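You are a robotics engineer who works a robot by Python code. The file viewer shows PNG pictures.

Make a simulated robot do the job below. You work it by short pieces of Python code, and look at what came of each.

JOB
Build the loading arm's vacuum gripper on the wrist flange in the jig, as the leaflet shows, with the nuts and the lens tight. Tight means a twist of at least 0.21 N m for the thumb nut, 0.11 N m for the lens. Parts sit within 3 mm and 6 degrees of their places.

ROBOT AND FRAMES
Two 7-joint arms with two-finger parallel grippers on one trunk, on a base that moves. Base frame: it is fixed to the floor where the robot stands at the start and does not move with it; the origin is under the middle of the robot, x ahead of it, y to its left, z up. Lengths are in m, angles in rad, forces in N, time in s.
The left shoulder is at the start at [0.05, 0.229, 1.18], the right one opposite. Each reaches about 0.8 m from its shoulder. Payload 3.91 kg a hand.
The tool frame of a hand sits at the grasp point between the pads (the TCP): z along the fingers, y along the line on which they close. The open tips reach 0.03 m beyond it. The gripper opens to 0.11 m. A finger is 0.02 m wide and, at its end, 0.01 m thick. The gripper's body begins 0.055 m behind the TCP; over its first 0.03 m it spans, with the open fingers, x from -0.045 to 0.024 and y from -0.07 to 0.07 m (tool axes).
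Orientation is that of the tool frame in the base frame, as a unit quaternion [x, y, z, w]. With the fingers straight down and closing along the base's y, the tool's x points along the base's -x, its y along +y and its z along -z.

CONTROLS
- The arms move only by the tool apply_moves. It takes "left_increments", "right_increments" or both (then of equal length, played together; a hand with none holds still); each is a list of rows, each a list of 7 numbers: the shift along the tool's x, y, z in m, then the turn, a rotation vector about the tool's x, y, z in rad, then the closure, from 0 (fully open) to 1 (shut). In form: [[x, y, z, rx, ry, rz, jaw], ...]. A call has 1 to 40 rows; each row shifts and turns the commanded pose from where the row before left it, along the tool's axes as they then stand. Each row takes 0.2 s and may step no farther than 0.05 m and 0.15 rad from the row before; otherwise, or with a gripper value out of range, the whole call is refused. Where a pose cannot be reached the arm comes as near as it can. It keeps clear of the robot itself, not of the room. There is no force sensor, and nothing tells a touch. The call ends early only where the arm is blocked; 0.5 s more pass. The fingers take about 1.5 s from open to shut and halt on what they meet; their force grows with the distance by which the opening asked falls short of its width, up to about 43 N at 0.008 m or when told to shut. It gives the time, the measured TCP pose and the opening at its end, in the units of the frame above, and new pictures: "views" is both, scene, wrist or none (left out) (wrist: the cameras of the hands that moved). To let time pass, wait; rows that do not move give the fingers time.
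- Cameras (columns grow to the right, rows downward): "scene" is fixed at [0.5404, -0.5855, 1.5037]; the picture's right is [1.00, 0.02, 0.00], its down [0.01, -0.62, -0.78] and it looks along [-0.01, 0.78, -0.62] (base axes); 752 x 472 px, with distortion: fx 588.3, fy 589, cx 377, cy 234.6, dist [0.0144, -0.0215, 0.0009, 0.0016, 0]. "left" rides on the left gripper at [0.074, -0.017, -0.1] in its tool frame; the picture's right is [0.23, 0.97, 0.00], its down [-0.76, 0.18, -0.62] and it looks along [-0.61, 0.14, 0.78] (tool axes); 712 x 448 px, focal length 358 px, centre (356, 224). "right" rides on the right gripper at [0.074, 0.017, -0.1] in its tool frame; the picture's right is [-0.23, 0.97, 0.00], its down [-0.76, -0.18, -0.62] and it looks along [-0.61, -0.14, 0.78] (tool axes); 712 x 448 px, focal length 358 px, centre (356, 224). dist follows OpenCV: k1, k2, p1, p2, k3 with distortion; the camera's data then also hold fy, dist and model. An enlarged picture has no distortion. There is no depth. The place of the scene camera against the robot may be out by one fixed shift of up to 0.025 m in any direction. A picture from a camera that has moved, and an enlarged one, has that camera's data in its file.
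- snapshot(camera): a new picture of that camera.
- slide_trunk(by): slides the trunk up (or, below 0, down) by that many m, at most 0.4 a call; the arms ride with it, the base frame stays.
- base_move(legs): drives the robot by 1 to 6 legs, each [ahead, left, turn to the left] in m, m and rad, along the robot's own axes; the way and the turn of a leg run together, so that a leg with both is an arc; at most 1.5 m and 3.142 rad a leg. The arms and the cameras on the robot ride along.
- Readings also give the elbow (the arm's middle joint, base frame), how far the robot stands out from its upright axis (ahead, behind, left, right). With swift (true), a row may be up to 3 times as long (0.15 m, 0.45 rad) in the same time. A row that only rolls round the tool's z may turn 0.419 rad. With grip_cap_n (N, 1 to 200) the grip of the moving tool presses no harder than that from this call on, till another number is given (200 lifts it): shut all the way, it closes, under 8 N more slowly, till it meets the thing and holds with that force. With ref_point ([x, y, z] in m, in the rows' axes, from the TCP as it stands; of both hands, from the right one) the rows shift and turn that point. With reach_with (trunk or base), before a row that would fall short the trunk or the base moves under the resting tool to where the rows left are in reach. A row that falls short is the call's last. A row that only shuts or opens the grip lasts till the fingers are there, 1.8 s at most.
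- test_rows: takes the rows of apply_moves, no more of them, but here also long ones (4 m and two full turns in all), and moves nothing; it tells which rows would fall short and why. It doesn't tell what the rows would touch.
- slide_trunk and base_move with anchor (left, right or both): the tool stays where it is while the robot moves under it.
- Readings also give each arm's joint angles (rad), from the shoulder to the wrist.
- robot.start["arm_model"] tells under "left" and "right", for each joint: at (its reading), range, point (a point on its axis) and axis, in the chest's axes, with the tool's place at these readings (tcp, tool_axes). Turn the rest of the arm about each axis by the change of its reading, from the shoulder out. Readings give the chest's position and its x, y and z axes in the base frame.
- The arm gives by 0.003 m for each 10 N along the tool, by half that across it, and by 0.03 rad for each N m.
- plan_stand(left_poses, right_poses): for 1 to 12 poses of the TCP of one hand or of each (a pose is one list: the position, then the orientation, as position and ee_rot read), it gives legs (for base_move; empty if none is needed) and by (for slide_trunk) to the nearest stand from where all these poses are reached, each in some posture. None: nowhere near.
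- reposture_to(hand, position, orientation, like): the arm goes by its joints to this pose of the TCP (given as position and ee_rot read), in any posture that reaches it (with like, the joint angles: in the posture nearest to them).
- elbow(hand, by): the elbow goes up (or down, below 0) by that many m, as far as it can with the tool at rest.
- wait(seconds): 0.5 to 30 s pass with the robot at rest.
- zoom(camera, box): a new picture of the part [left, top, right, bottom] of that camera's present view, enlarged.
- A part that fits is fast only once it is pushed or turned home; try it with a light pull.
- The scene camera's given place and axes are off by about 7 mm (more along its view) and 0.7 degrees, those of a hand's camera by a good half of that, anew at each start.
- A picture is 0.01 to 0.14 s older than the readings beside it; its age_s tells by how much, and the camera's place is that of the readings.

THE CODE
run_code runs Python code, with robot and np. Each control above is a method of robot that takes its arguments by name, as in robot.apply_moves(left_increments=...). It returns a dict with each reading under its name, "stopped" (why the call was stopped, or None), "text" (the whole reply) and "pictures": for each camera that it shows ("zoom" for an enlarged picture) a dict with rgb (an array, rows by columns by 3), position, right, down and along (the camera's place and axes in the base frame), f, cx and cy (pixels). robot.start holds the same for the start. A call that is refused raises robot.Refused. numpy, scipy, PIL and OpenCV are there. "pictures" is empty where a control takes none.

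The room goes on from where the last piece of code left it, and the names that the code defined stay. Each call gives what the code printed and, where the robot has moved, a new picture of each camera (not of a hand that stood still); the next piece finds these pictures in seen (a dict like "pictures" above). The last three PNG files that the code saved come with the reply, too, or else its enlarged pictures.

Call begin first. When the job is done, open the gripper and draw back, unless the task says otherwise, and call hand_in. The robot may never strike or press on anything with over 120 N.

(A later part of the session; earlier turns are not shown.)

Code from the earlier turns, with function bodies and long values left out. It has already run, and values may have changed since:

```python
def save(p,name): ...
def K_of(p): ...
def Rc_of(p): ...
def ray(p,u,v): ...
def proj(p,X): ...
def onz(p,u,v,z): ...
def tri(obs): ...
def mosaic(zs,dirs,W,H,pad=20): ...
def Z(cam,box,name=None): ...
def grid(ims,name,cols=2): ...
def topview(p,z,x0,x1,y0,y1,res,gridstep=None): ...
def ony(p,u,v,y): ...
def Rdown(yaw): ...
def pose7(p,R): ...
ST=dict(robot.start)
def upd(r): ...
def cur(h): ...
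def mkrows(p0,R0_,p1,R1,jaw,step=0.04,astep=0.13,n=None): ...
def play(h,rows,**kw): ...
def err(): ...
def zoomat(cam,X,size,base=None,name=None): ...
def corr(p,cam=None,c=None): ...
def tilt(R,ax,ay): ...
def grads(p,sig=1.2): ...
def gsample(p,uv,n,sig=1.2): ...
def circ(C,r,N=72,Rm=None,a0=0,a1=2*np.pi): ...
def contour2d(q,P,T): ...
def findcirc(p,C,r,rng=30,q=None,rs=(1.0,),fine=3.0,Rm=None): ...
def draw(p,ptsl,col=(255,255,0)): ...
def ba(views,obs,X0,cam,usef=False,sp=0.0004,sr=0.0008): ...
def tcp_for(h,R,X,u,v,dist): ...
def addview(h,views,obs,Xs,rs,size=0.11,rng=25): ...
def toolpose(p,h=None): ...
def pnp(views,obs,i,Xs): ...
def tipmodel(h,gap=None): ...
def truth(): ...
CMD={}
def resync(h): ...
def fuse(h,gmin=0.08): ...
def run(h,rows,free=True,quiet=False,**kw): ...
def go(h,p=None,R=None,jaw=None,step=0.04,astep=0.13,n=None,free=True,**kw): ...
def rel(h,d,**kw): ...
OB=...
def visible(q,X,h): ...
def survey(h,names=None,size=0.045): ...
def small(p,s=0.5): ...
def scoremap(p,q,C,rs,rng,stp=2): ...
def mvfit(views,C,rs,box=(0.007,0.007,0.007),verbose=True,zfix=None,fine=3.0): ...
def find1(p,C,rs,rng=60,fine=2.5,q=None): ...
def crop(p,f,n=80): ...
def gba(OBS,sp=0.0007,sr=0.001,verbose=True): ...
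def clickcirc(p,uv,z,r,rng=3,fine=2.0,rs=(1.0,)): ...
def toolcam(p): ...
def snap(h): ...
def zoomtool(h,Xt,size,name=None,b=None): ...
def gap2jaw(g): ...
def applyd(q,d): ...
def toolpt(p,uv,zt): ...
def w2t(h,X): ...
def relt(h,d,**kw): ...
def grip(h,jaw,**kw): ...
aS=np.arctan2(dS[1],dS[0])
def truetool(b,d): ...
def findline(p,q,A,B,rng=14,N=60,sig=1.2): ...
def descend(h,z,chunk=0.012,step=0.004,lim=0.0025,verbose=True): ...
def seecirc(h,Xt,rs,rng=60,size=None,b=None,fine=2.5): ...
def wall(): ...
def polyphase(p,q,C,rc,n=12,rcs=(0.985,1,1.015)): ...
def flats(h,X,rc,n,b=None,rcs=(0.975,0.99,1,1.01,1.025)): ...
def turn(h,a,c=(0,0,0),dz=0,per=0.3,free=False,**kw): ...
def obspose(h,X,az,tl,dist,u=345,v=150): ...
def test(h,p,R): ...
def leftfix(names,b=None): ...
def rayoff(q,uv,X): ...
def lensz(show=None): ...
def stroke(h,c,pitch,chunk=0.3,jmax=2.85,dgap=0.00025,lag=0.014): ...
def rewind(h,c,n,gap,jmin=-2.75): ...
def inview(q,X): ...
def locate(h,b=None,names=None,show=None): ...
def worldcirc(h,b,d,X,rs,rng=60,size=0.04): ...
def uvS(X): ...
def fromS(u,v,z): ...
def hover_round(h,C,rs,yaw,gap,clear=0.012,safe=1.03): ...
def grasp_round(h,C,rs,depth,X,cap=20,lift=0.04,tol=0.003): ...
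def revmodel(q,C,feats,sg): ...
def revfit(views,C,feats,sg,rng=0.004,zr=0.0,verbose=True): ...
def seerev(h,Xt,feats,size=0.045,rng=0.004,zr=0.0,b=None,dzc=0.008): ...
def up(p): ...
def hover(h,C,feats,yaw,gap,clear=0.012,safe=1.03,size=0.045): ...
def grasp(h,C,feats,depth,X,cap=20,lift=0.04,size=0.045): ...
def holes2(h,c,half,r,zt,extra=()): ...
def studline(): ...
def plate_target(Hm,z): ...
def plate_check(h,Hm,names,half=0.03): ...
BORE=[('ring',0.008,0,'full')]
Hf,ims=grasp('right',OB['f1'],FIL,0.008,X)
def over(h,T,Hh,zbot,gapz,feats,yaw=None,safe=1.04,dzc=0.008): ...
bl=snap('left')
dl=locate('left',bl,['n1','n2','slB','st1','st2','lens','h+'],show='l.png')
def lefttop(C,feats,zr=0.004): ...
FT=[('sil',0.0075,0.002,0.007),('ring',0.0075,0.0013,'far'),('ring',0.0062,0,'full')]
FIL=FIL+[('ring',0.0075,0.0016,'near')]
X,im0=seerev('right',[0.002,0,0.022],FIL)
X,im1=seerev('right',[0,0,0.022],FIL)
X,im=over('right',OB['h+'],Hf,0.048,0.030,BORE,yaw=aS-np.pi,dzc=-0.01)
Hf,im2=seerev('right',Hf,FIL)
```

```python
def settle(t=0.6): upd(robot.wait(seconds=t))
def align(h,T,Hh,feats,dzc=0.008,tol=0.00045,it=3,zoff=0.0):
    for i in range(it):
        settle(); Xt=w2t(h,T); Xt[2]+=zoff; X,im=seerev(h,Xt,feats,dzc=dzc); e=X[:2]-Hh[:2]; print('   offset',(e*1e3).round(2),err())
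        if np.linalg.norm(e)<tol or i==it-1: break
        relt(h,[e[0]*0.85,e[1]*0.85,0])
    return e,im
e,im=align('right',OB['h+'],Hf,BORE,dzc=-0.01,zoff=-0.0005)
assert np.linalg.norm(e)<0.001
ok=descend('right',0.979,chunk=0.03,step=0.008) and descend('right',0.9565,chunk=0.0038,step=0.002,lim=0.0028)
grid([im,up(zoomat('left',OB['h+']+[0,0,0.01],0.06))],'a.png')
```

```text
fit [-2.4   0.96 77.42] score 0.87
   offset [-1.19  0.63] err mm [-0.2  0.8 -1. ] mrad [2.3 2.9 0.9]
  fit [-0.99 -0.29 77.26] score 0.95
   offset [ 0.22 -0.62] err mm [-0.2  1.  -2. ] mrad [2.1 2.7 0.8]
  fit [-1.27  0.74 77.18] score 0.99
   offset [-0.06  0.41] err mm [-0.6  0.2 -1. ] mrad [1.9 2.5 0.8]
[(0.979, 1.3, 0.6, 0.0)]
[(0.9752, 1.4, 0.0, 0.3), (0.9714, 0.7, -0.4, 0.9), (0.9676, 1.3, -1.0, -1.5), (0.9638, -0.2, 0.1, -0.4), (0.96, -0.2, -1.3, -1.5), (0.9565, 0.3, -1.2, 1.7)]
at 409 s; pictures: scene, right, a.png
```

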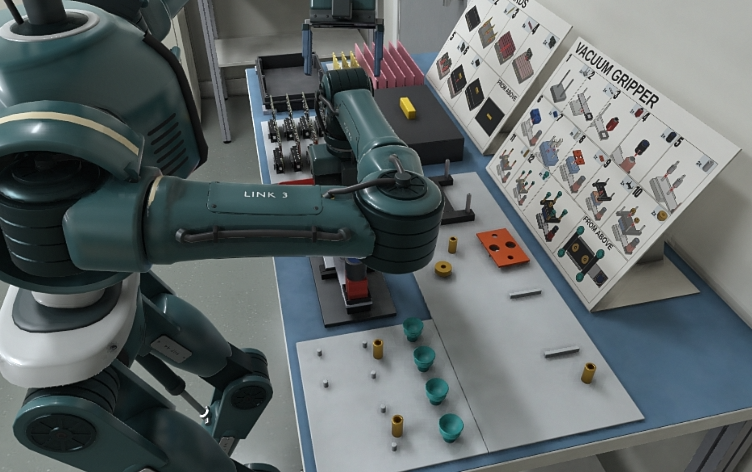

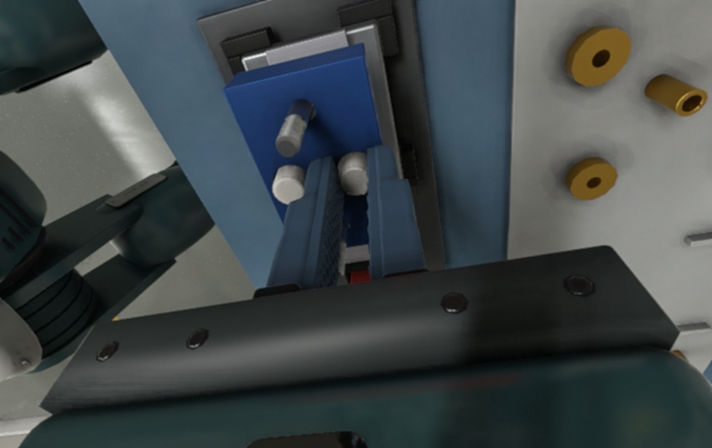

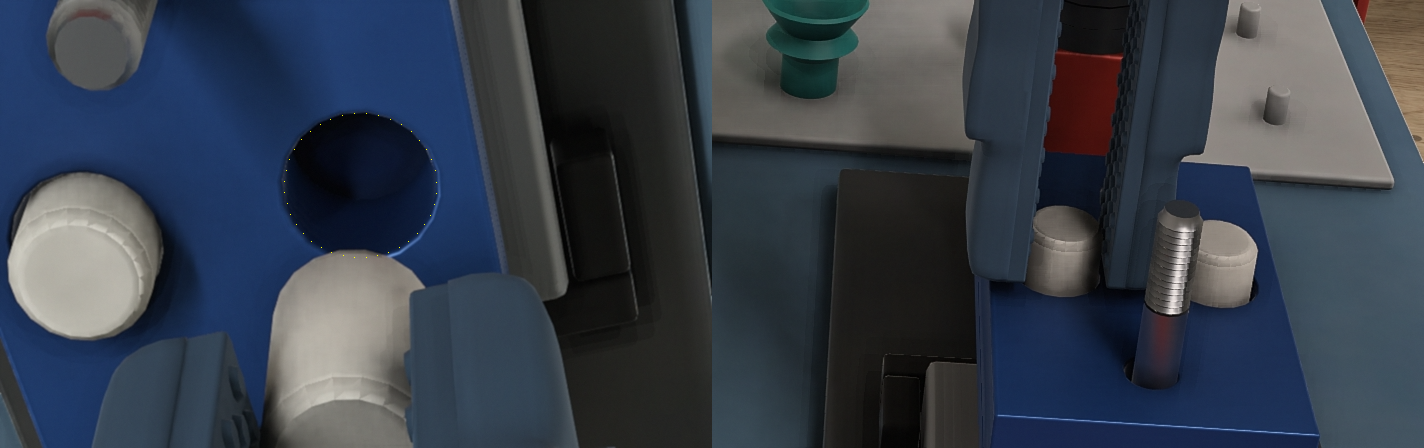

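```python
rel('right',[0,0,0.001],free=False)
grip('right',gap2jaw(0.019)); print(ST['right_finger_gap']); rel('right',[0,0,0.03],step=0.012); rel('right',[0,0,0.07])
bl=snap('left'); dl=locate('left',bl,['n1','n2','slB','st2','lens'])
Xf,im=lefttop(OB['h+']+[0,0,0.009],FT); Xf,im=lefttop(OB['h-']+[0,0,0.009],FT)
go('right',[0.50,-0.10,1.10]); go('right',[0.42,-0.33,1.10],Rdown(-0.8)); print(ST['right_joint angles'],ST['right_elbow'])
go('left',[0.52,0.38,1.10],Rdown(aS-np.pi))
def base(legs):
    r=upd(robot.base_move(legs=legs)); print([l for l in r['text'].split('\n') if any(w in l for w in('robot x','bump','stop','chest pos'))])
    resync('left');resync('right'); return r
base([[0.055,0,0]])
grid([im],'a.png',1)
```

```text
0.0188
locate [-0.1  0.3  0.3  0.2  0.3 -1.7] {'n1': 0.7, 'n2': 0.1, 'slB': 1.3, 'st2': 0.5, 'lens': 1.2}
  fit [491.99 184.47 937.66] score 1.43
  fit [462.3  176.65 936.68] score 1.22
[1.499, 2.197, -1.047, 2.365, -1.201, 1.859, -1.861] [0.1592, -0.4469, 1.1983]
['robot x, y, heading: [0.2046, 0.0707, 0.248]', 'chest position: [0.2018, 0.0718, 1.1767]']
at 419 s; pictures: scene, right, left, a.png
```

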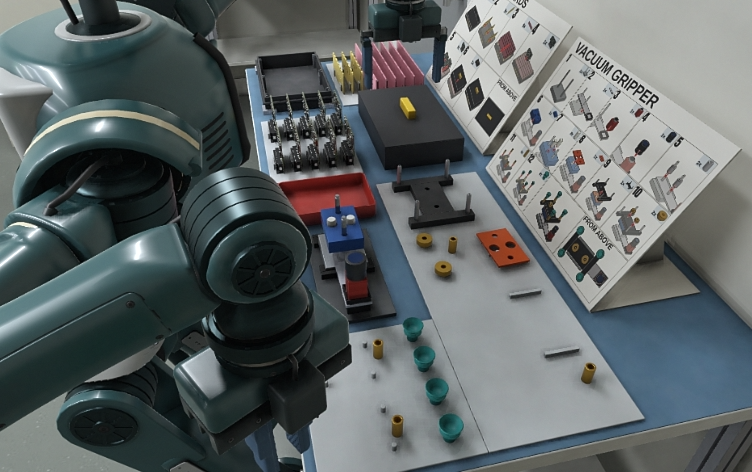

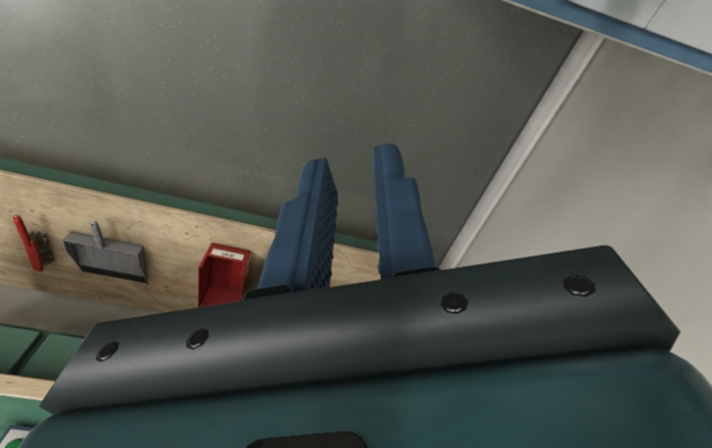

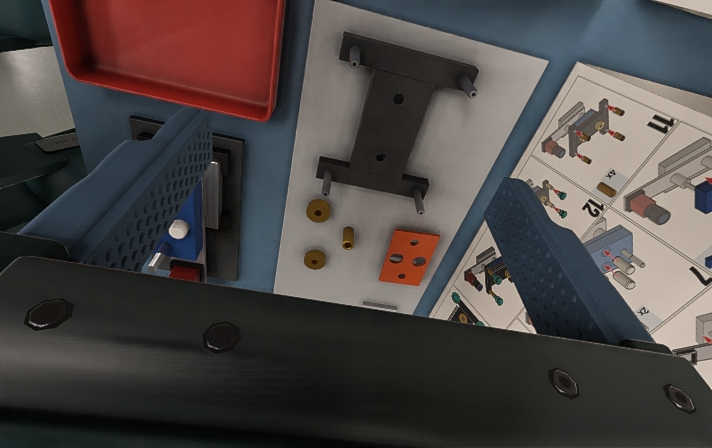

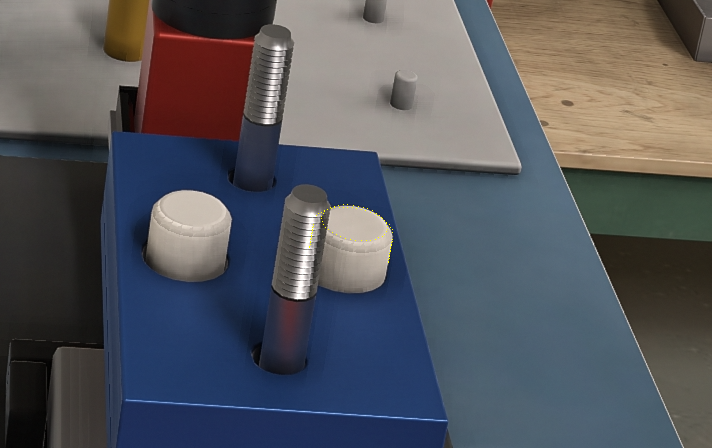

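```python
go('left',[0.66,0.27,1.05],jaw=gap2jaw(0.072)); go('left',[0.73,0.235,0.99]); settle(); print(err(),ST['left_joint angles'])
b=snap('left'); d=locate('left',b,['n1','n2','slB'])
zo=zoomat('left',[0.748,0.205,0.866],0.11,base=b); qo=applyd(corr(zo),d)
zs2=zoomat('scene',[0.748,0.205,0.866],0.05)
grid([zo,zs2],'a.png')
```

```text
err mm [ 1.  -0.4  1.2] mrad [ 1.2  1.6 -1.6] [1.686, 0.154, -1.756, 1.105, 1.752, -1.471, -0.63]
locate [-0.2 -0.1  0.4 -0.8  0.2 -1. ] {'n2': 0.7, 'slB': 0.6}
at 422 s; pictures: scene, left, a.png
```

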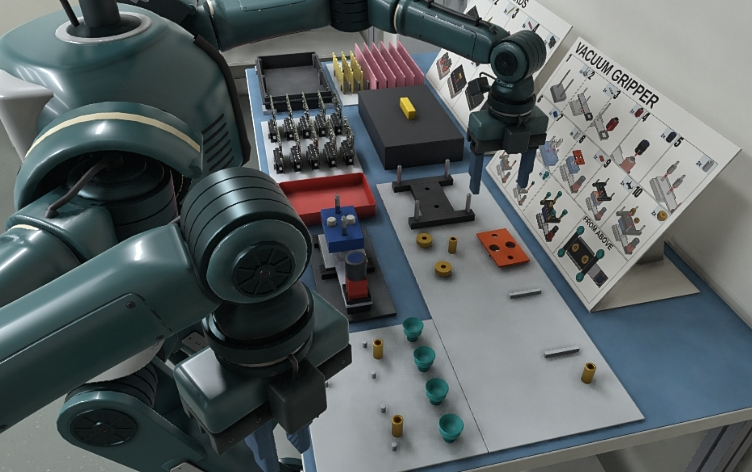

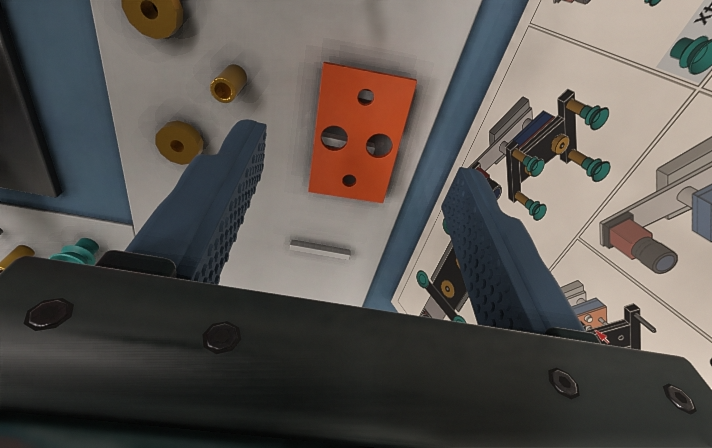

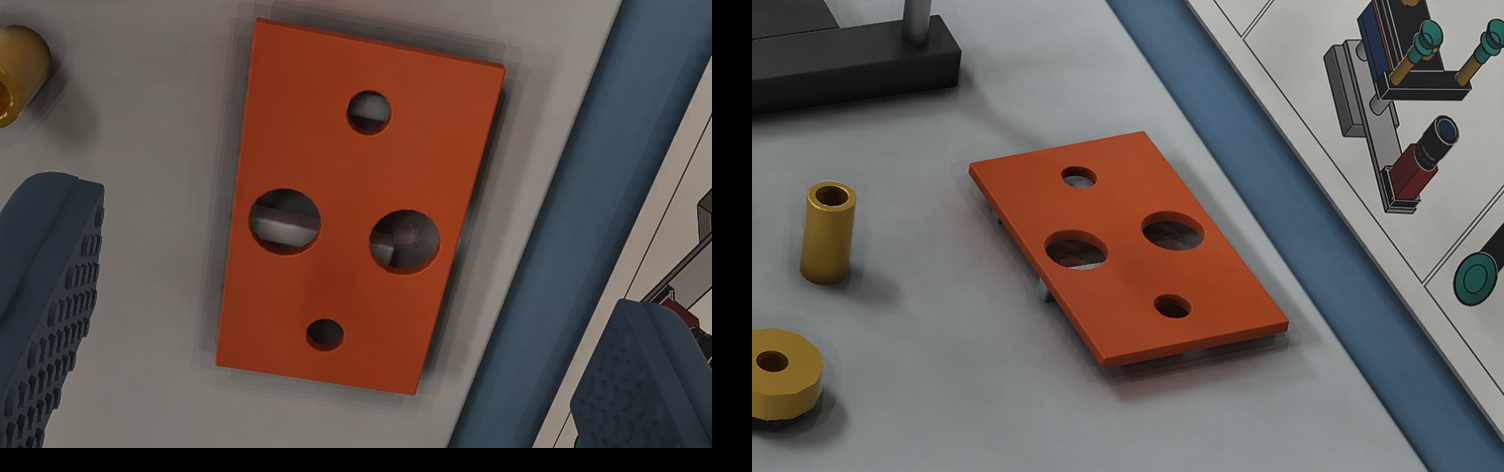

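```python
S=corr(zs2)
cs=[]
for a,c_ in zip([(257,21),(505,68),(414.5,395),(215,364.5)],[(217,164),(392,131),(537,322),(353,359)]):
    X,res=tri([(qo,a[0]+.5,a[1]+.5),(S,c_[0]+.5,c_[1]+.5)]); cs.append(X); print(X.round(4),res)
cs=np.array(cs); e=np.roll(cs,-1,0)-cs; print(np.linalg.norm(e,axis=1)); OC=cs.mean(0); dv=(cs[0]+cs[1]-cs[2]-cs[3]); aO=np.arctan2(dv[1],dv[0]); print(OC,aO)
for uv in [(369,112),(324.5,334.5),(285,221),(405,241)]:
    P_=onz(qo,*uv,OC[2]); print((Rdown(aO-np.pi).T@(P_-OC)*1e3).round(1))
print('thickness',rayoff(S,(353.5,367.5),cs[3])[2]-cs[3][2])
print('bar end',(Rdown(aO-np.pi).T@(onz(S,1047-752,301,0.855)-OC)*1e3).round(1),(Rdown(aO-np.pi).T@(onz(S,1001-752,226,0.855)-OC)*1e3).round(1))
```

```text
[0.7065 0.2366 0.8664] [array([-0.8, -0.6]), array([0.7, 0. ])]
[0.7593 0.2535 0.8666] [array([0.7, 0.5]), array([-0.7,  0.1])]
[0.7866 0.168  0.8667] [array([0.2, 0.1]), array([-0.2,  0.1])]
[0.7337 0.1512 0.8667] [array([0.6, 0.4]), array([-0.7,  0.1])]
[0.05538174 0.08969425 0.05552174 0.08968041]
[0.7465219  0.2023215  0.86659984] 1.8795727074166144
[30.1 -0.2  0. ]
[-29.9  -0.4   0. ]
[  0.3 -15.2   0. ]
[ 0.4 14.8  0. ]
thickness -0.0027422553980813724
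bar end [ -5.7 -25.2  11.6] [ 28.8 -23.8  11.6]
at 422 s; pictures: none, as the robot has not moved
```

```python
EO=[(0,0.015,0.0084),(0,-0.015,0.0084)]
go('left',[OC[0],OC[1],0.95],Rdown(aO-np.pi),jaw=gap2jaw(0.068)); go('left',[OC[0],OC[1],0.907],step=0.015); settle(); print(err())
def rectmodel(w,L,W,holes):
    c,s=np.cos(w[3]),np.sin(w[3]); Rm=np.array([[c,-s,0],[s,c,0],[0,0,1]]); Ps=[];Ts=[]
    for x,y,r in holes:
        P,T=circ([x,y,0],r,40); Ps.append(P);Ts.append(T)
    t=np.linspace(-0.9,0.9,30)
    if L:
        for sg in(-1,1):
            Ps.append(np.c_[t*L/2,0*t+sg*W/2,0*t]);Ts.append(np.tile([1.,0,0],(30,1)))
            Ps.append(np.c_[0*t+sg*L/2,t*W/2,0*t]);Ts.append(np.tile([0,1.,0],(30,1)))
    return np.vstack(Ps)@Rm.T+w[:3],np.vstack(Ts)@Rm.T
def seeplate(h,w0,L,W,holes,size=0.1,rng=0.003):
    from scipy.optimize import minimize
    w0=np.array(w0,float); z=zoomtool(h,w0[:3]+[0.008,0,0],size); q=toolcam(z)
    def sc(w,sig):
        uv,n=contour2d(q,*rectmodel(w,L,W,holes)); return np.sqrt(gsample(z,uv[None]-0.5,n[None],sig)).mean()
    best=[]
    P,T=rectmodel(w0,L,W,holes); uv,n=contour2d(q,P,T); J=np.stack([(proj(q,P+e*1e-4)-uv)/1e-4 for e in np.eye(3)],0)
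    g=np.arange(-rng,rng+1e-9,0.0002); G=np.stack(np.meshgrid(g,g,np.arange(-0.002,0.0021,0.0005)),-1).reshape(-1,3)
    s=np.sqrt(gsample(z,uv[None]-0.5+np.einsum('gk,knd->gnd',G,J),n[None],1.6)).mean(1); w=w0+np.r_[G[s.argmax()],0]
    U_=np.array([1e-4,1e-4,3e-4,3e-3]); r=minimize(lambda x:-sc(w+x*U_,1.2),np.zeros(4),method='Nelder-Mead',options=dict(initial_simplex=np.vstack([np.zeros(4),np.eye(4)]),xatol=0.02,fatol=1e-5))
    w=w+r.x*U_; print('  plate',(w*1e3).round(2),'score',round(-r.fun,2))
    return w,draw(z,[proj(q,rectmodel(w,L,W,holes)[0])-.5])
HO=[(0.03,0,0.0048),(-0.03,0,0.0048)]+EO
w,im0=seeplate('left',np.r_[w2t('left',OC),0],0.09,0.056,HO)
assert np.hypot(*w[:2])<0.003
relt('left',[w[0],w[1],0]); dz=w[2]-0.0262; print('down',dz)
rel('left',[0,0,-dz],n=3,free=False); settle(); print(err(),CMD['left'][0])
w,im1=seeplate('left',[0,0,0.0262,0],0.09,0.056,HO)
grid([im0,im1],'a.png')
```

```text
err mm [0.8 0.5 0.6] mrad [1.3 0.9 1.7]
  plate [-0.38 -1.42 40.35 -1.81] score 1.0
down 0.014154409037626305
err mm [ 0.8 -0.5  1.3] mrad [-1.1 -2.1  1.1] [0.74560082 0.20178158 0.8930964 ]
  plate [ 0.8   0.6  27.13 -1.63] score 1.0
at 427 s; pictures: scene, left, a.png
```

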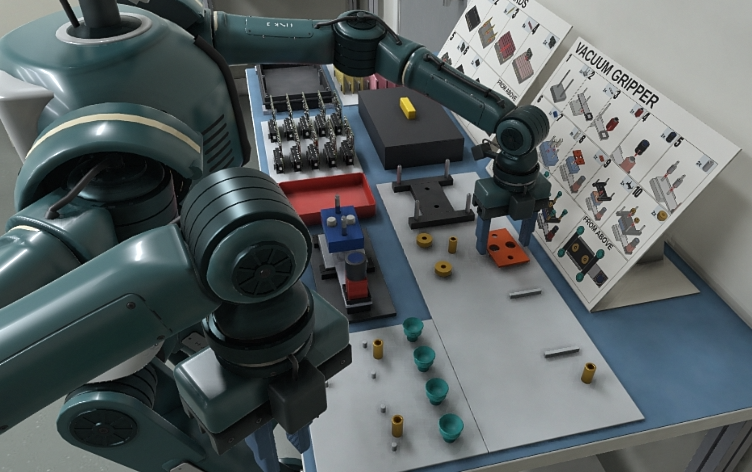

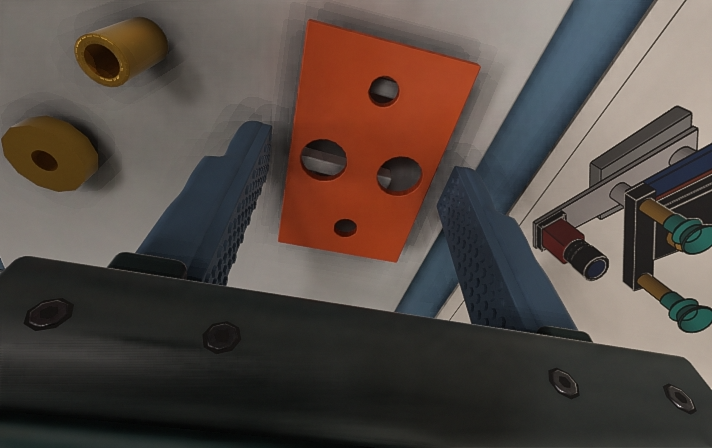

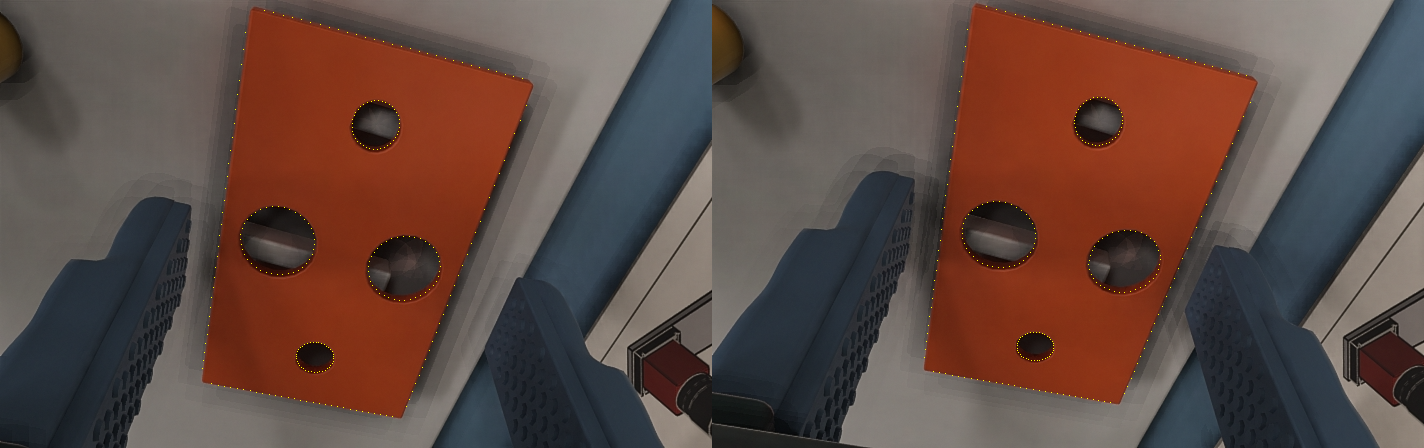

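```python
THK=[0.003]
def rectmodel(w,L,W,holes):
    c,s=np.cos(w[3]),np.sin(w[3]); Rm=np.array([[c,-s,0],[s,c,0],[0,0,1]]); Ps=[];Ts=[]; th=THK[0]
    for x,y,r in holes:
        a=np.arctan2(-y+(0.02 if HAND[0]=='right' else -0.02),0.07-x)
        if th:
            P,T=circ([x,y,0],r,20,a0=a-1.3,a1=a+1.3); Ps.append(P);Ts.append(T)
            P,T=circ([x,y,th],r,20,a0=a+np.pi-1.3,a1=a+np.pi+1.3); Ps.append(P);Ts.append(T)
        else:
            P,T=circ([x,y,0],r,40); Ps.append(P);Ts.append(T)
    t=np.linspace(-0.9,0.9,30)
    if L:
        for sg in(-1,1):
            Ps.append(np.c_[t*L/2,0*t+sg*W/2,0*t]);Ts.append(np.tile([1.,0,0],(30,1)))
            Ps.append(np.c_[0*t+sg*L/2,t*W/2,0*t+(th if sg>0 else 0)]);Ts.append(np.tile([0,1.,0],(30,1)))
    return np.vstack(Ps)@Rm.T+w[:3],np.vstack(Ts)@Rm.T
HAND=['left']
HO=[(0.03,0,0.0048),(-0.03,0,0.0048),(0,0.015,0.0085),(0,-0.015,0.0085)]
w,im1=seeplate('left',[0,0,0.0265,0],0.09,0.056,HO)
relt('left',[w[0]*0.7,w[1]*0.7,max(0,w[2]-0.0258)],free=False); settle()
w,im1=seeplate('left',[0,0,0.026,0],0.09,0.056,HO)
grip('left',1.0,grip_cap_n=25); print(ST['left_finger_gap'],err())
rel('left',[0,0,0.035],n=4); print(ST['left_finger_gap'],err())
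Ho,im2=seeplate('left',w,0.09,0.056,HO)
zs2=zoomat('scene',OC+[0,0,0.035],0.05)
grid([im1,im2,zs2],'a.png')
```

```text
plate [ 0.39  0.66 27.67 -0.91] score 1.03
  plate [ 0.4   0.67 25.64 -1.14] score 1.01
0.0557 err mm [ 1.1 -0.7  1.5] mrad [-1.1 -2.1  1.1]
0.0557 err mm [-1.6 -0.5 -0.7] mrad [-1.5  0.7  1.1]
  plate [ 0.37  0.22 25.7  -0.69] score 1.09
at 430 s; pictures: scene, left, a.png
```

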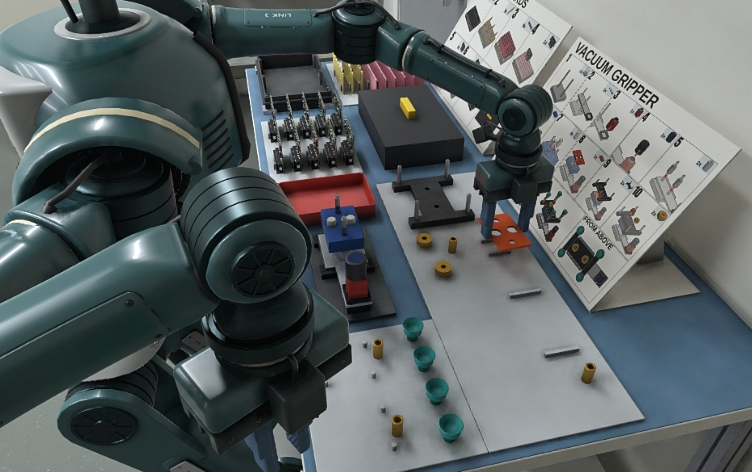

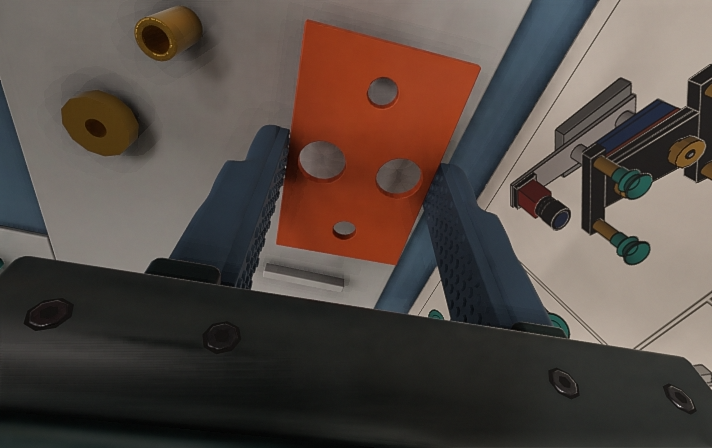

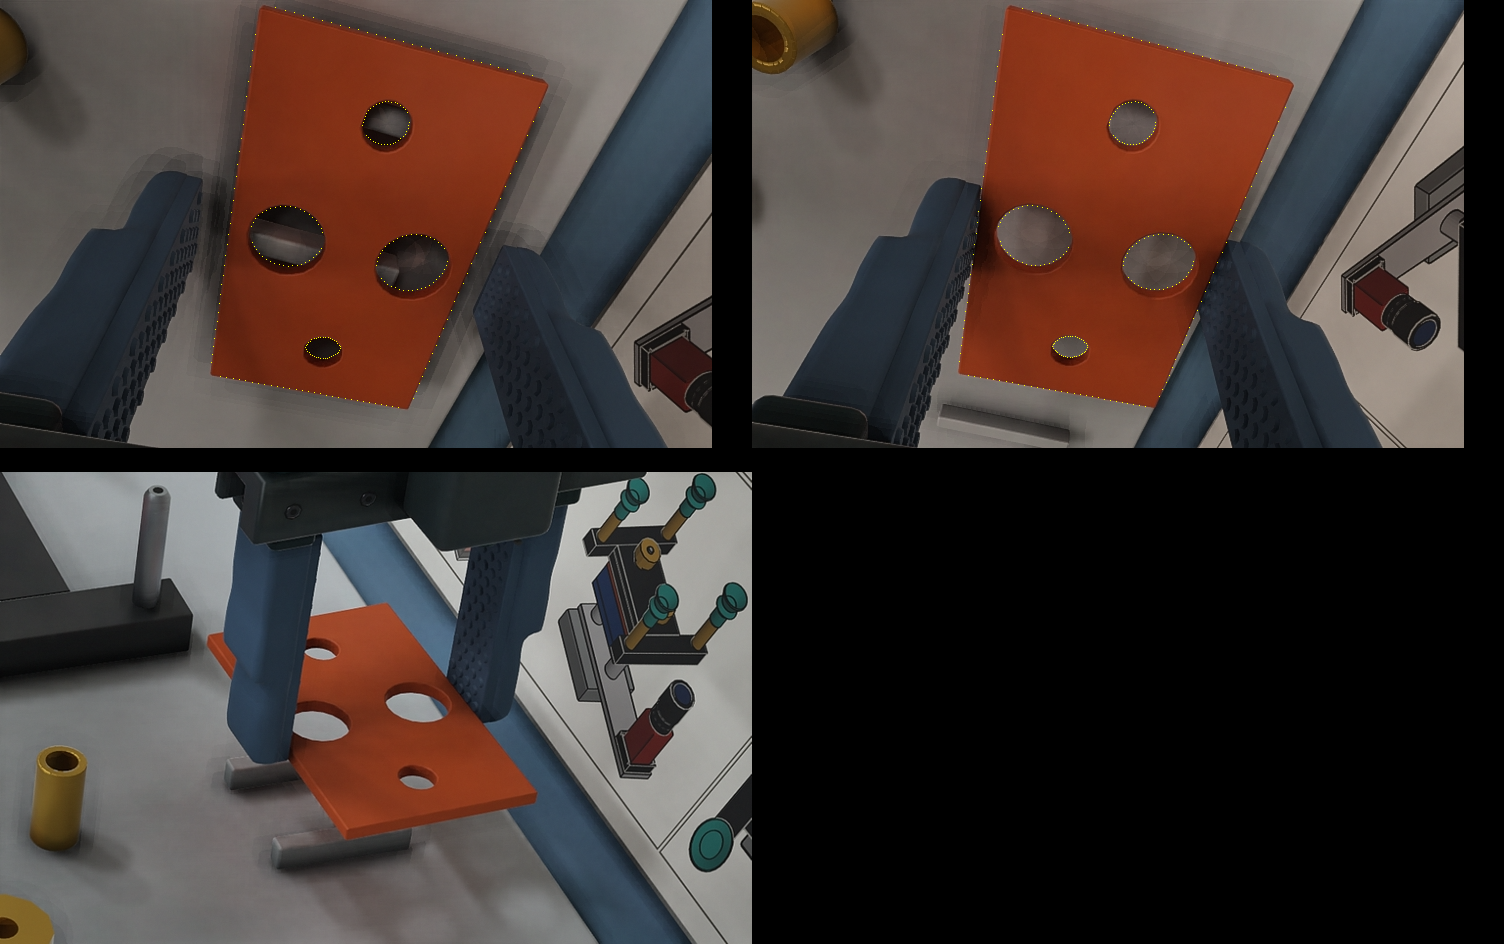

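```python
P,R=plate_target(Ho,1.02)
rel('left',[0,0,0.09],step=0.03); go('left',P,R,step=0.025); print(err(),ST['left_finger_gap'],ST['left_joint angles'])
go('left',[P[0],P[1],0.9603+0.0287+0.006],step=0.012); settle(); print(err())
Ho,im2=seeplate('left',Ho,0.09,0.056,HO)
e,a=plate_check('left',Ho,['n1','n2','slB','lens'])
z1=zoomtool('left',[0.03,0,0.03],0.03); zs2=zoomat('scene',fromS(0,0.03,0.96),0.05)
q=toolcam(z1)
grid([im2,z1,zs2],'a.png')
```

```text
err mm [-0.3 -1.  -0.3] mrad [-0.  -0.   1.4] 0.0557 [1.845, 0.4, -1.707, 2.21, 1.759, -1.401, 0.202]
err mm [-1.1  0.2  0.4] mrad [1.2 1.6 1.2]
  plate [ 0.47  0.21 25.62 -0.52] score 1.17
locate [-0.8 -0.4 -1.1 -2.   0.1  0.2] {'n1': 0.5, 'n2': 1.1, 'slB': 1.2, 'lens': 55.5}
stud-hole (tool) mm [[-0.72, -0.09], [-0.54, -0.24]] stud z in tool 35.6 tilt [-1.4  1.9]
at 436 s; pictures: scene, left, a.png
```

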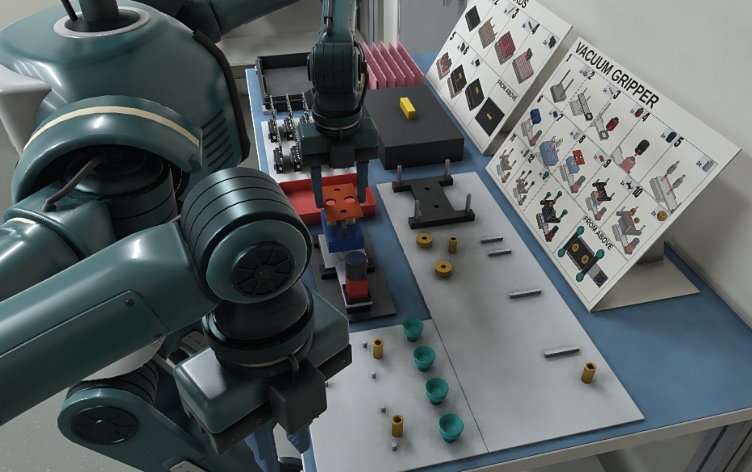

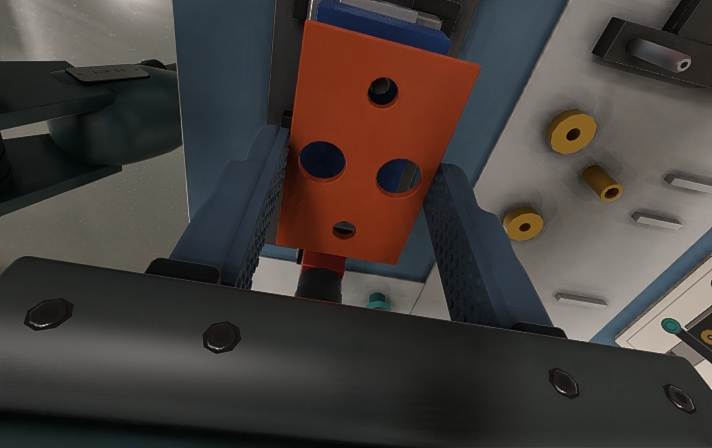

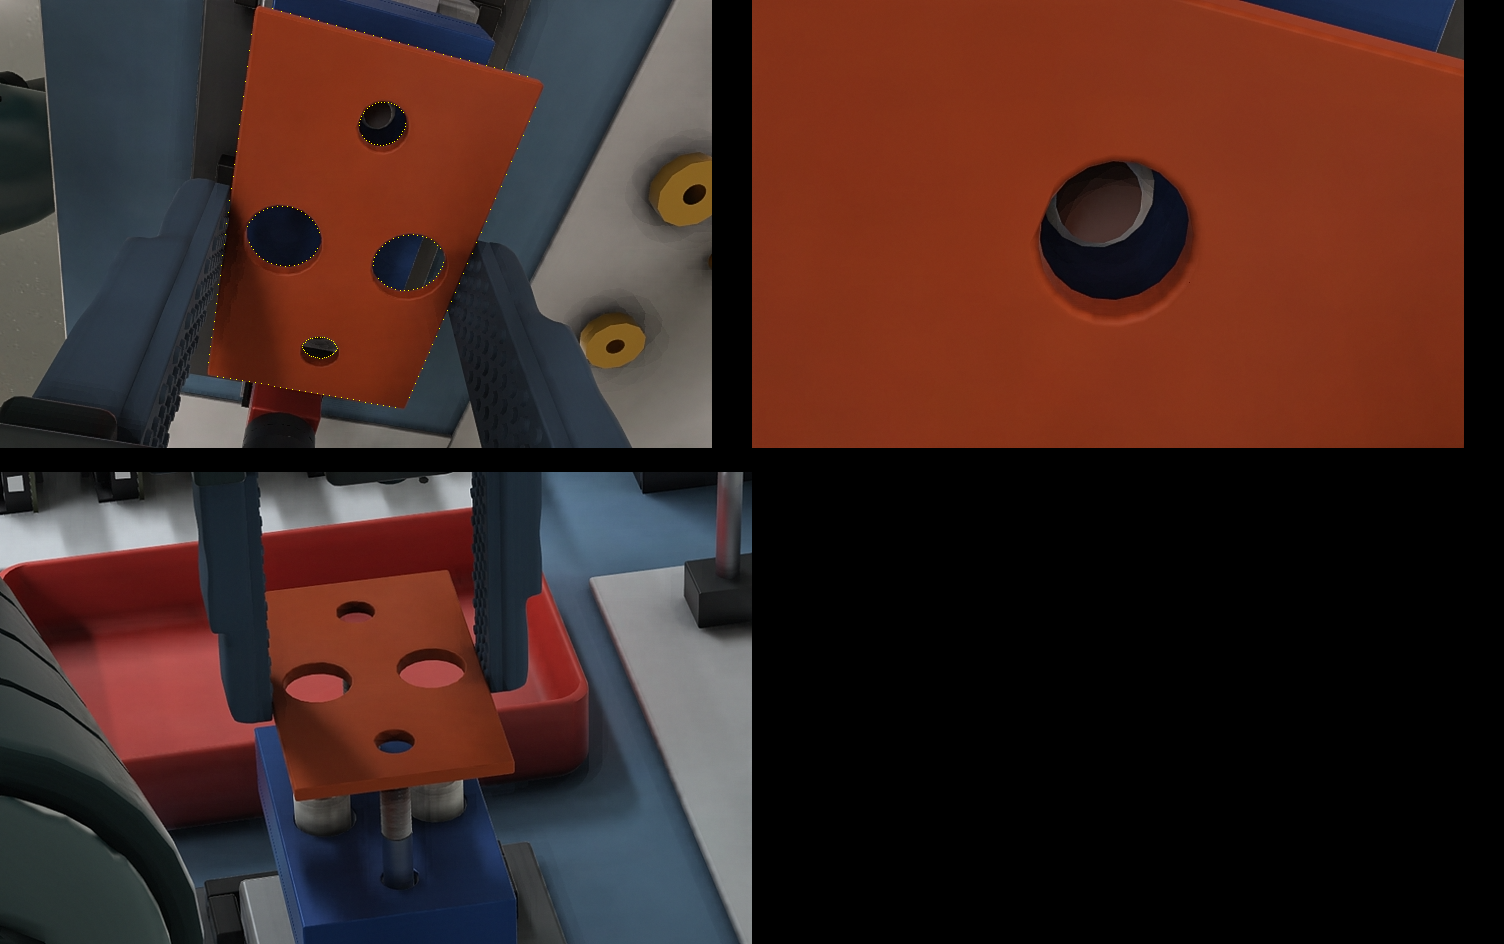

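```python
relt('left',[-0.0006,-0.00015,0])
ok=descend('left',0.982,chunk=0.0045,step=0.0025)
w,im=seeplate('left',Ho,0.09,0.056,HO)
if ok and abs(w[2]-Ho[2])<0.001:
    ok=descend('left',0.969,chunk=0.013,step=0.004) and descend('left',0.9555,chunk=0.0034,step=0.002)
w,im2=seeplate('left',Ho,0.09,0.056,HO)
zs2=zoomat('scene',fromS(0,0.03,0.93),0.05)
grid([im,im2,zs2],'a.png')
```

```text
[(0.9907, 0.8, -0.3, 1.0), (0.9862, 0.5, -0.6, -0.2), (0.982, 0.1, -1.0, 0.4)]
  plate [ 0.46  0.28 25.59  1.15] score 1.07
[(0.969, -0.4, 0.3, 1.6)]
LAG err mm [-0.4  0.3  4.9] mrad [-1.5 -1.9  1. ]
[(0.9656, -0.4, 0.3, 4.9)]
  plate [ 5.000e-01 -1.000e-02  2.545e+01 -4.900e-01] score 1.04
at 440 s; pictures: scene, left, a.png
```

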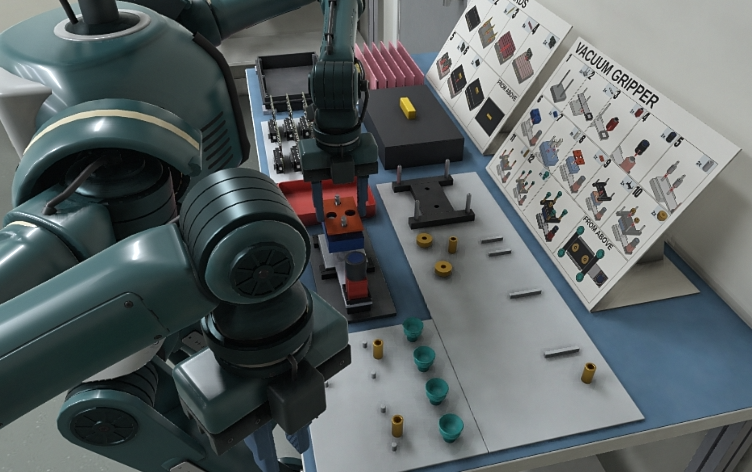

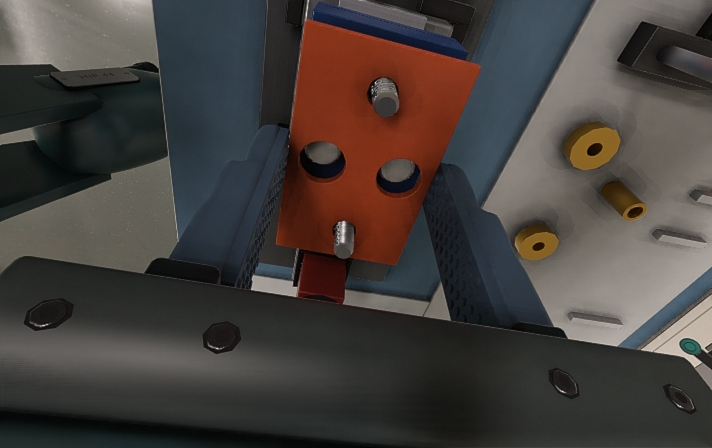

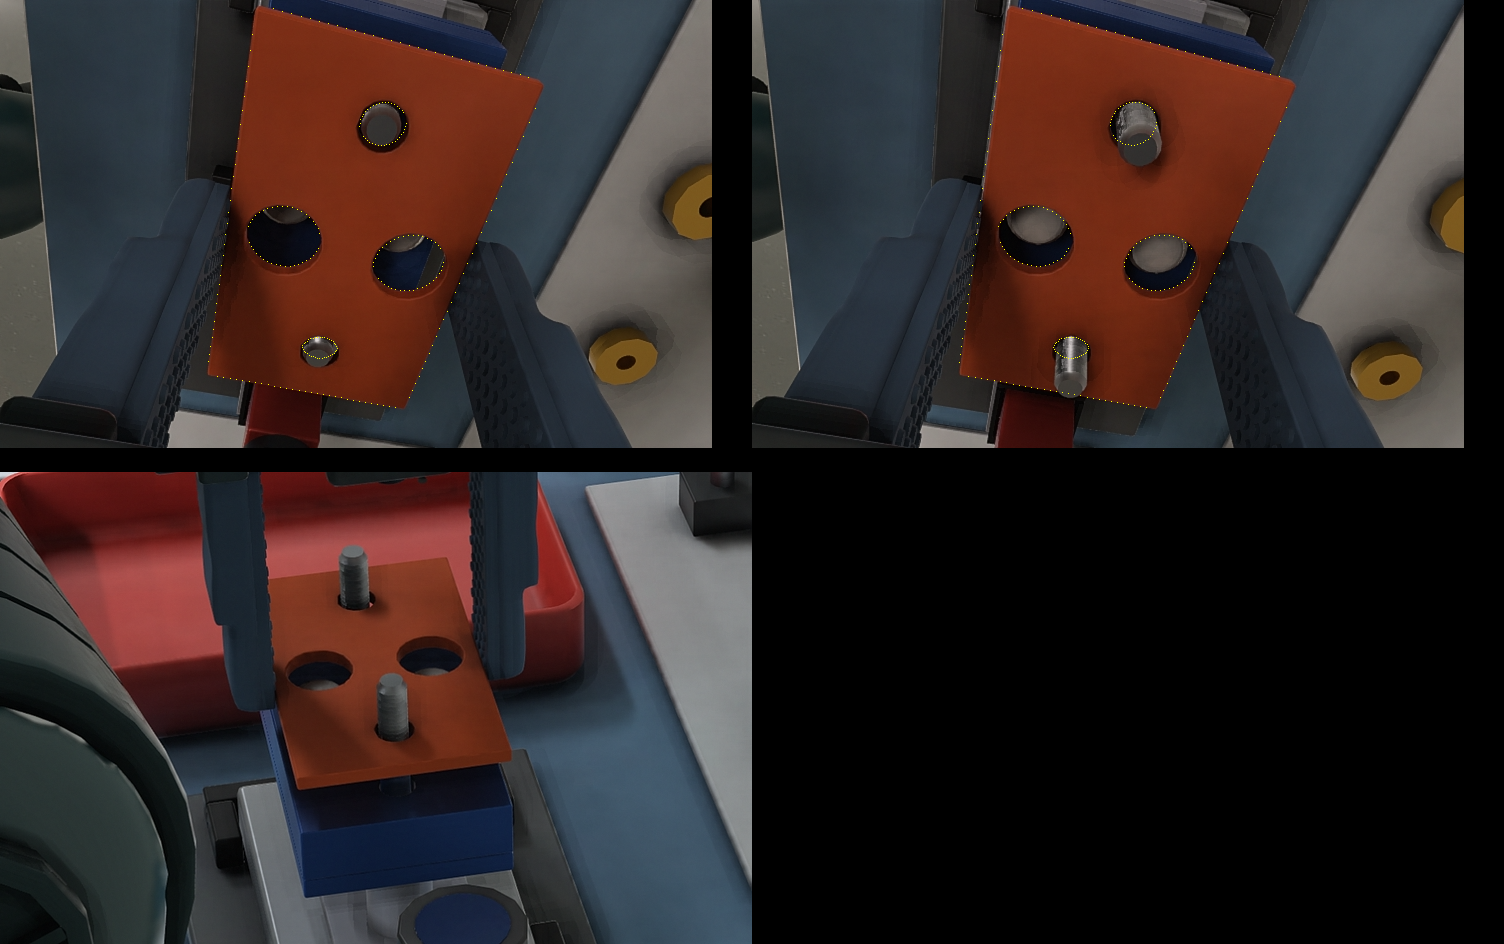

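```python
za=zoomtool('left',[0.03,0,0.025],0.025); zb=zoomtool('left',[-0.03,0,0.025],0.025)
qa=toolcam(za); 
TH_=[('ring',0.003,0,'full'),('sil',0.004,0.002,0.012)]
zt=cur('left')[0][2]-0.9603
Xa,ia=revfit([(za,qa)],[0.0305,0,zt],TH_,1,rng=0.002); Xb,ib=revfit([(zb,toolcam(zb))],[-0.0295,0,zt],TH_,1,rng=0.002)
e,a=plate_check('left',w,['n1','n2','slB'])
rel('left',[0,0,0.007],n=2,free=False); settle(); print(err(),CMD['left'][0],ST['left_joint angles'],ST['left_elbow'])
e,a=plate_check('left',w,['n1','n2','slB'])
zc=zoomtool('left',[0.03,0,0.025],0.025); zd=zoomtool('left',[-0.03,0,0.025],0.025)
grid(ia+ib+[zc,zd],'a.png')
```

```text
fit [3.152e+01 1.000e-02 1.020e+01] score 0.96
  fit [-28.48   0.08  10.2 ] score 1.16
locate [-0.4  0.2 -0.4 -0.1 -0.7 -1.1] {'n1': 0.8, 'n2': 1.0, 'slB': 1.8}
stud-hole (tool) mm [[0.82, 0.36], [1.0, 0.23]] stud z in tool 10.7 tilt [1.  0.5]
err mm [ 0.4  0.3 -0.1] mrad [1.  1.3 1. ] [0.47682844 0.17984292 0.9726    ] [1.775, 0.377, -1.805, 2.21, 1.634, -1.333, 0.229] [0.453, 0.4695, 1.2354]
locate [ 1.  -0.1  0.4 -0.9 -2.9  0.5] {'n1': 0.7, 'n2': 1.4, 'slB': 0.5}
stud-hole (tool) mm [[-0.08, 0.98], [0.1, 0.77]] stud z in tool 13.0 tilt [0.8 4.4]
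at 442 s; pictures: scene, a.png
```

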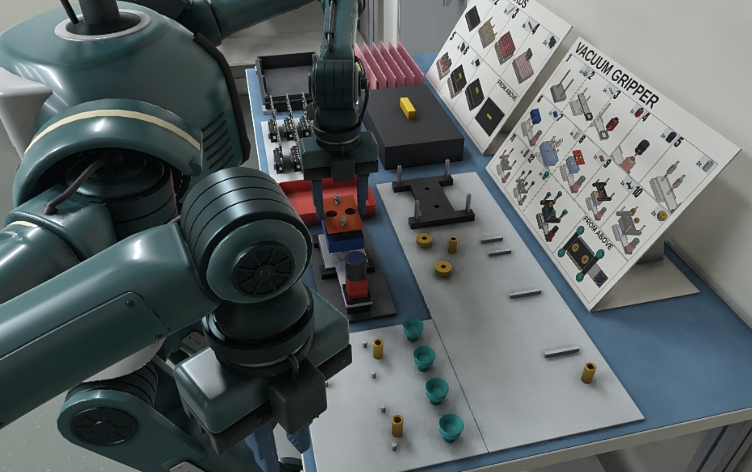

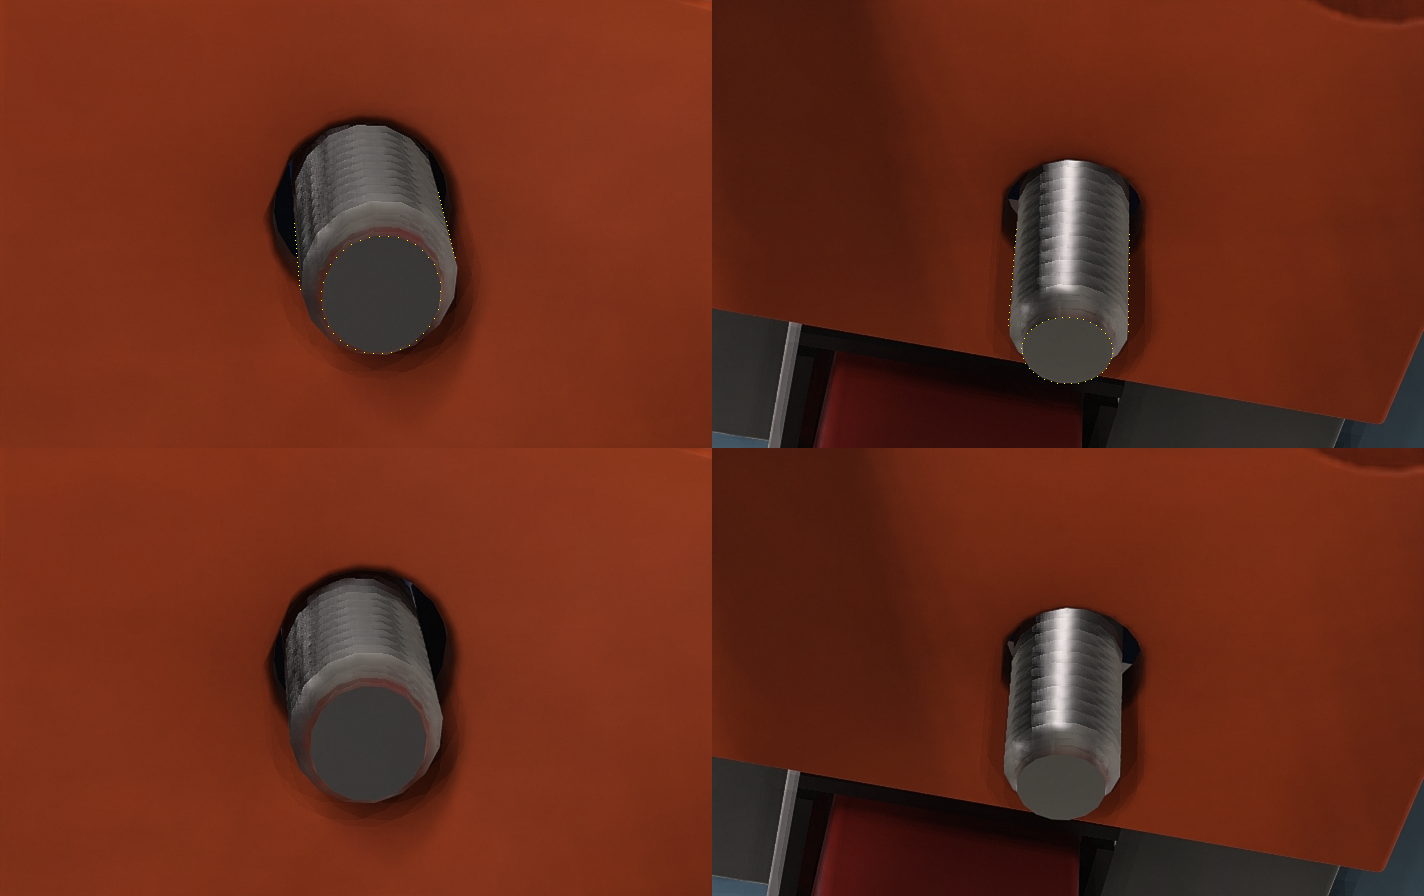

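```python
def studs_in(h,w,zt=None,feats=TH_):
    zt=zt or (cur(h)[0][2]+CMD[h][0][2])/2-0.9603; b=snap(h); E=[];ims=[]
    for s in(1,-1):
        hole=np.array([w[0]+s*0.03*np.cos(w[3]),w[1]+s*0.03*np.sin(w[3]),zt]); z=zoomtool(h,hole+[0,0,0.005],0.025,b=b)
        X,im=revfit([(z,toolcam(z))],hole,feats,1,rng=0.0025,verbose=False); E.append((X-hole)[:2]); ims+=im
    # the two views have different slopes: solve for a common x shift and the depth error
    cam=toolcam(b)['position']; sl=[(cam[0]-w[0]-s*0.03)/(zt-cam[2]) for s in(1,-1)]
    dz=(E[1][0]-E[0][0])/(sl[1]-sl[0]); ex=E[0][0]-sl[0]*dz
    print('  stud-hole',(np.array(E)*1e3).round(2).tolist(),'-> x %.2f dz %.2f'%(ex*1e3,dz*1e3))
    return np.array([(ex+np.mean(E,0)[0])/2,np.mean(E,0)[1]]),(E[0][1]-E[1][1])/0.06,ims
for i in range(3):
    e,a,ims=studs_in('left',w)
    if np.linalg.norm(e)<0.0003: break
    relt('left',[e[0]*0.8,e[1]*0.8,0],free=False); settle()
ok=descend('left',0.9555,chunk=0.0029,step=0.0015)
w2,im2=seeplate('left',Ho,0.09,0.056,HO)
zs2=zoomat('scene',fromS(0,0.03,0.93),0.05)
grid(ims+[im2,zs2],'a.png')
```

```text
stud-hole [[0.03, -0.23], [-0.04, -0.19]] -> x 0.07 dz -0.12
[(0.9697, -0.5, 0.6, 1.4), (0.9668, 1.0, 0.3, 0.9), (0.9639, 1.2, -0.5, 1.0), (0.961, 0.8, -0.0, 1.2), (0.9581, -1.6, 0.7, 1.3), (0.9555, 1.4, 0.1, 0.6)]
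  plate [ 0.43  0.17 25.8   0.97] score 0.85
at 446 s; pictures: scene, left, a.png
```

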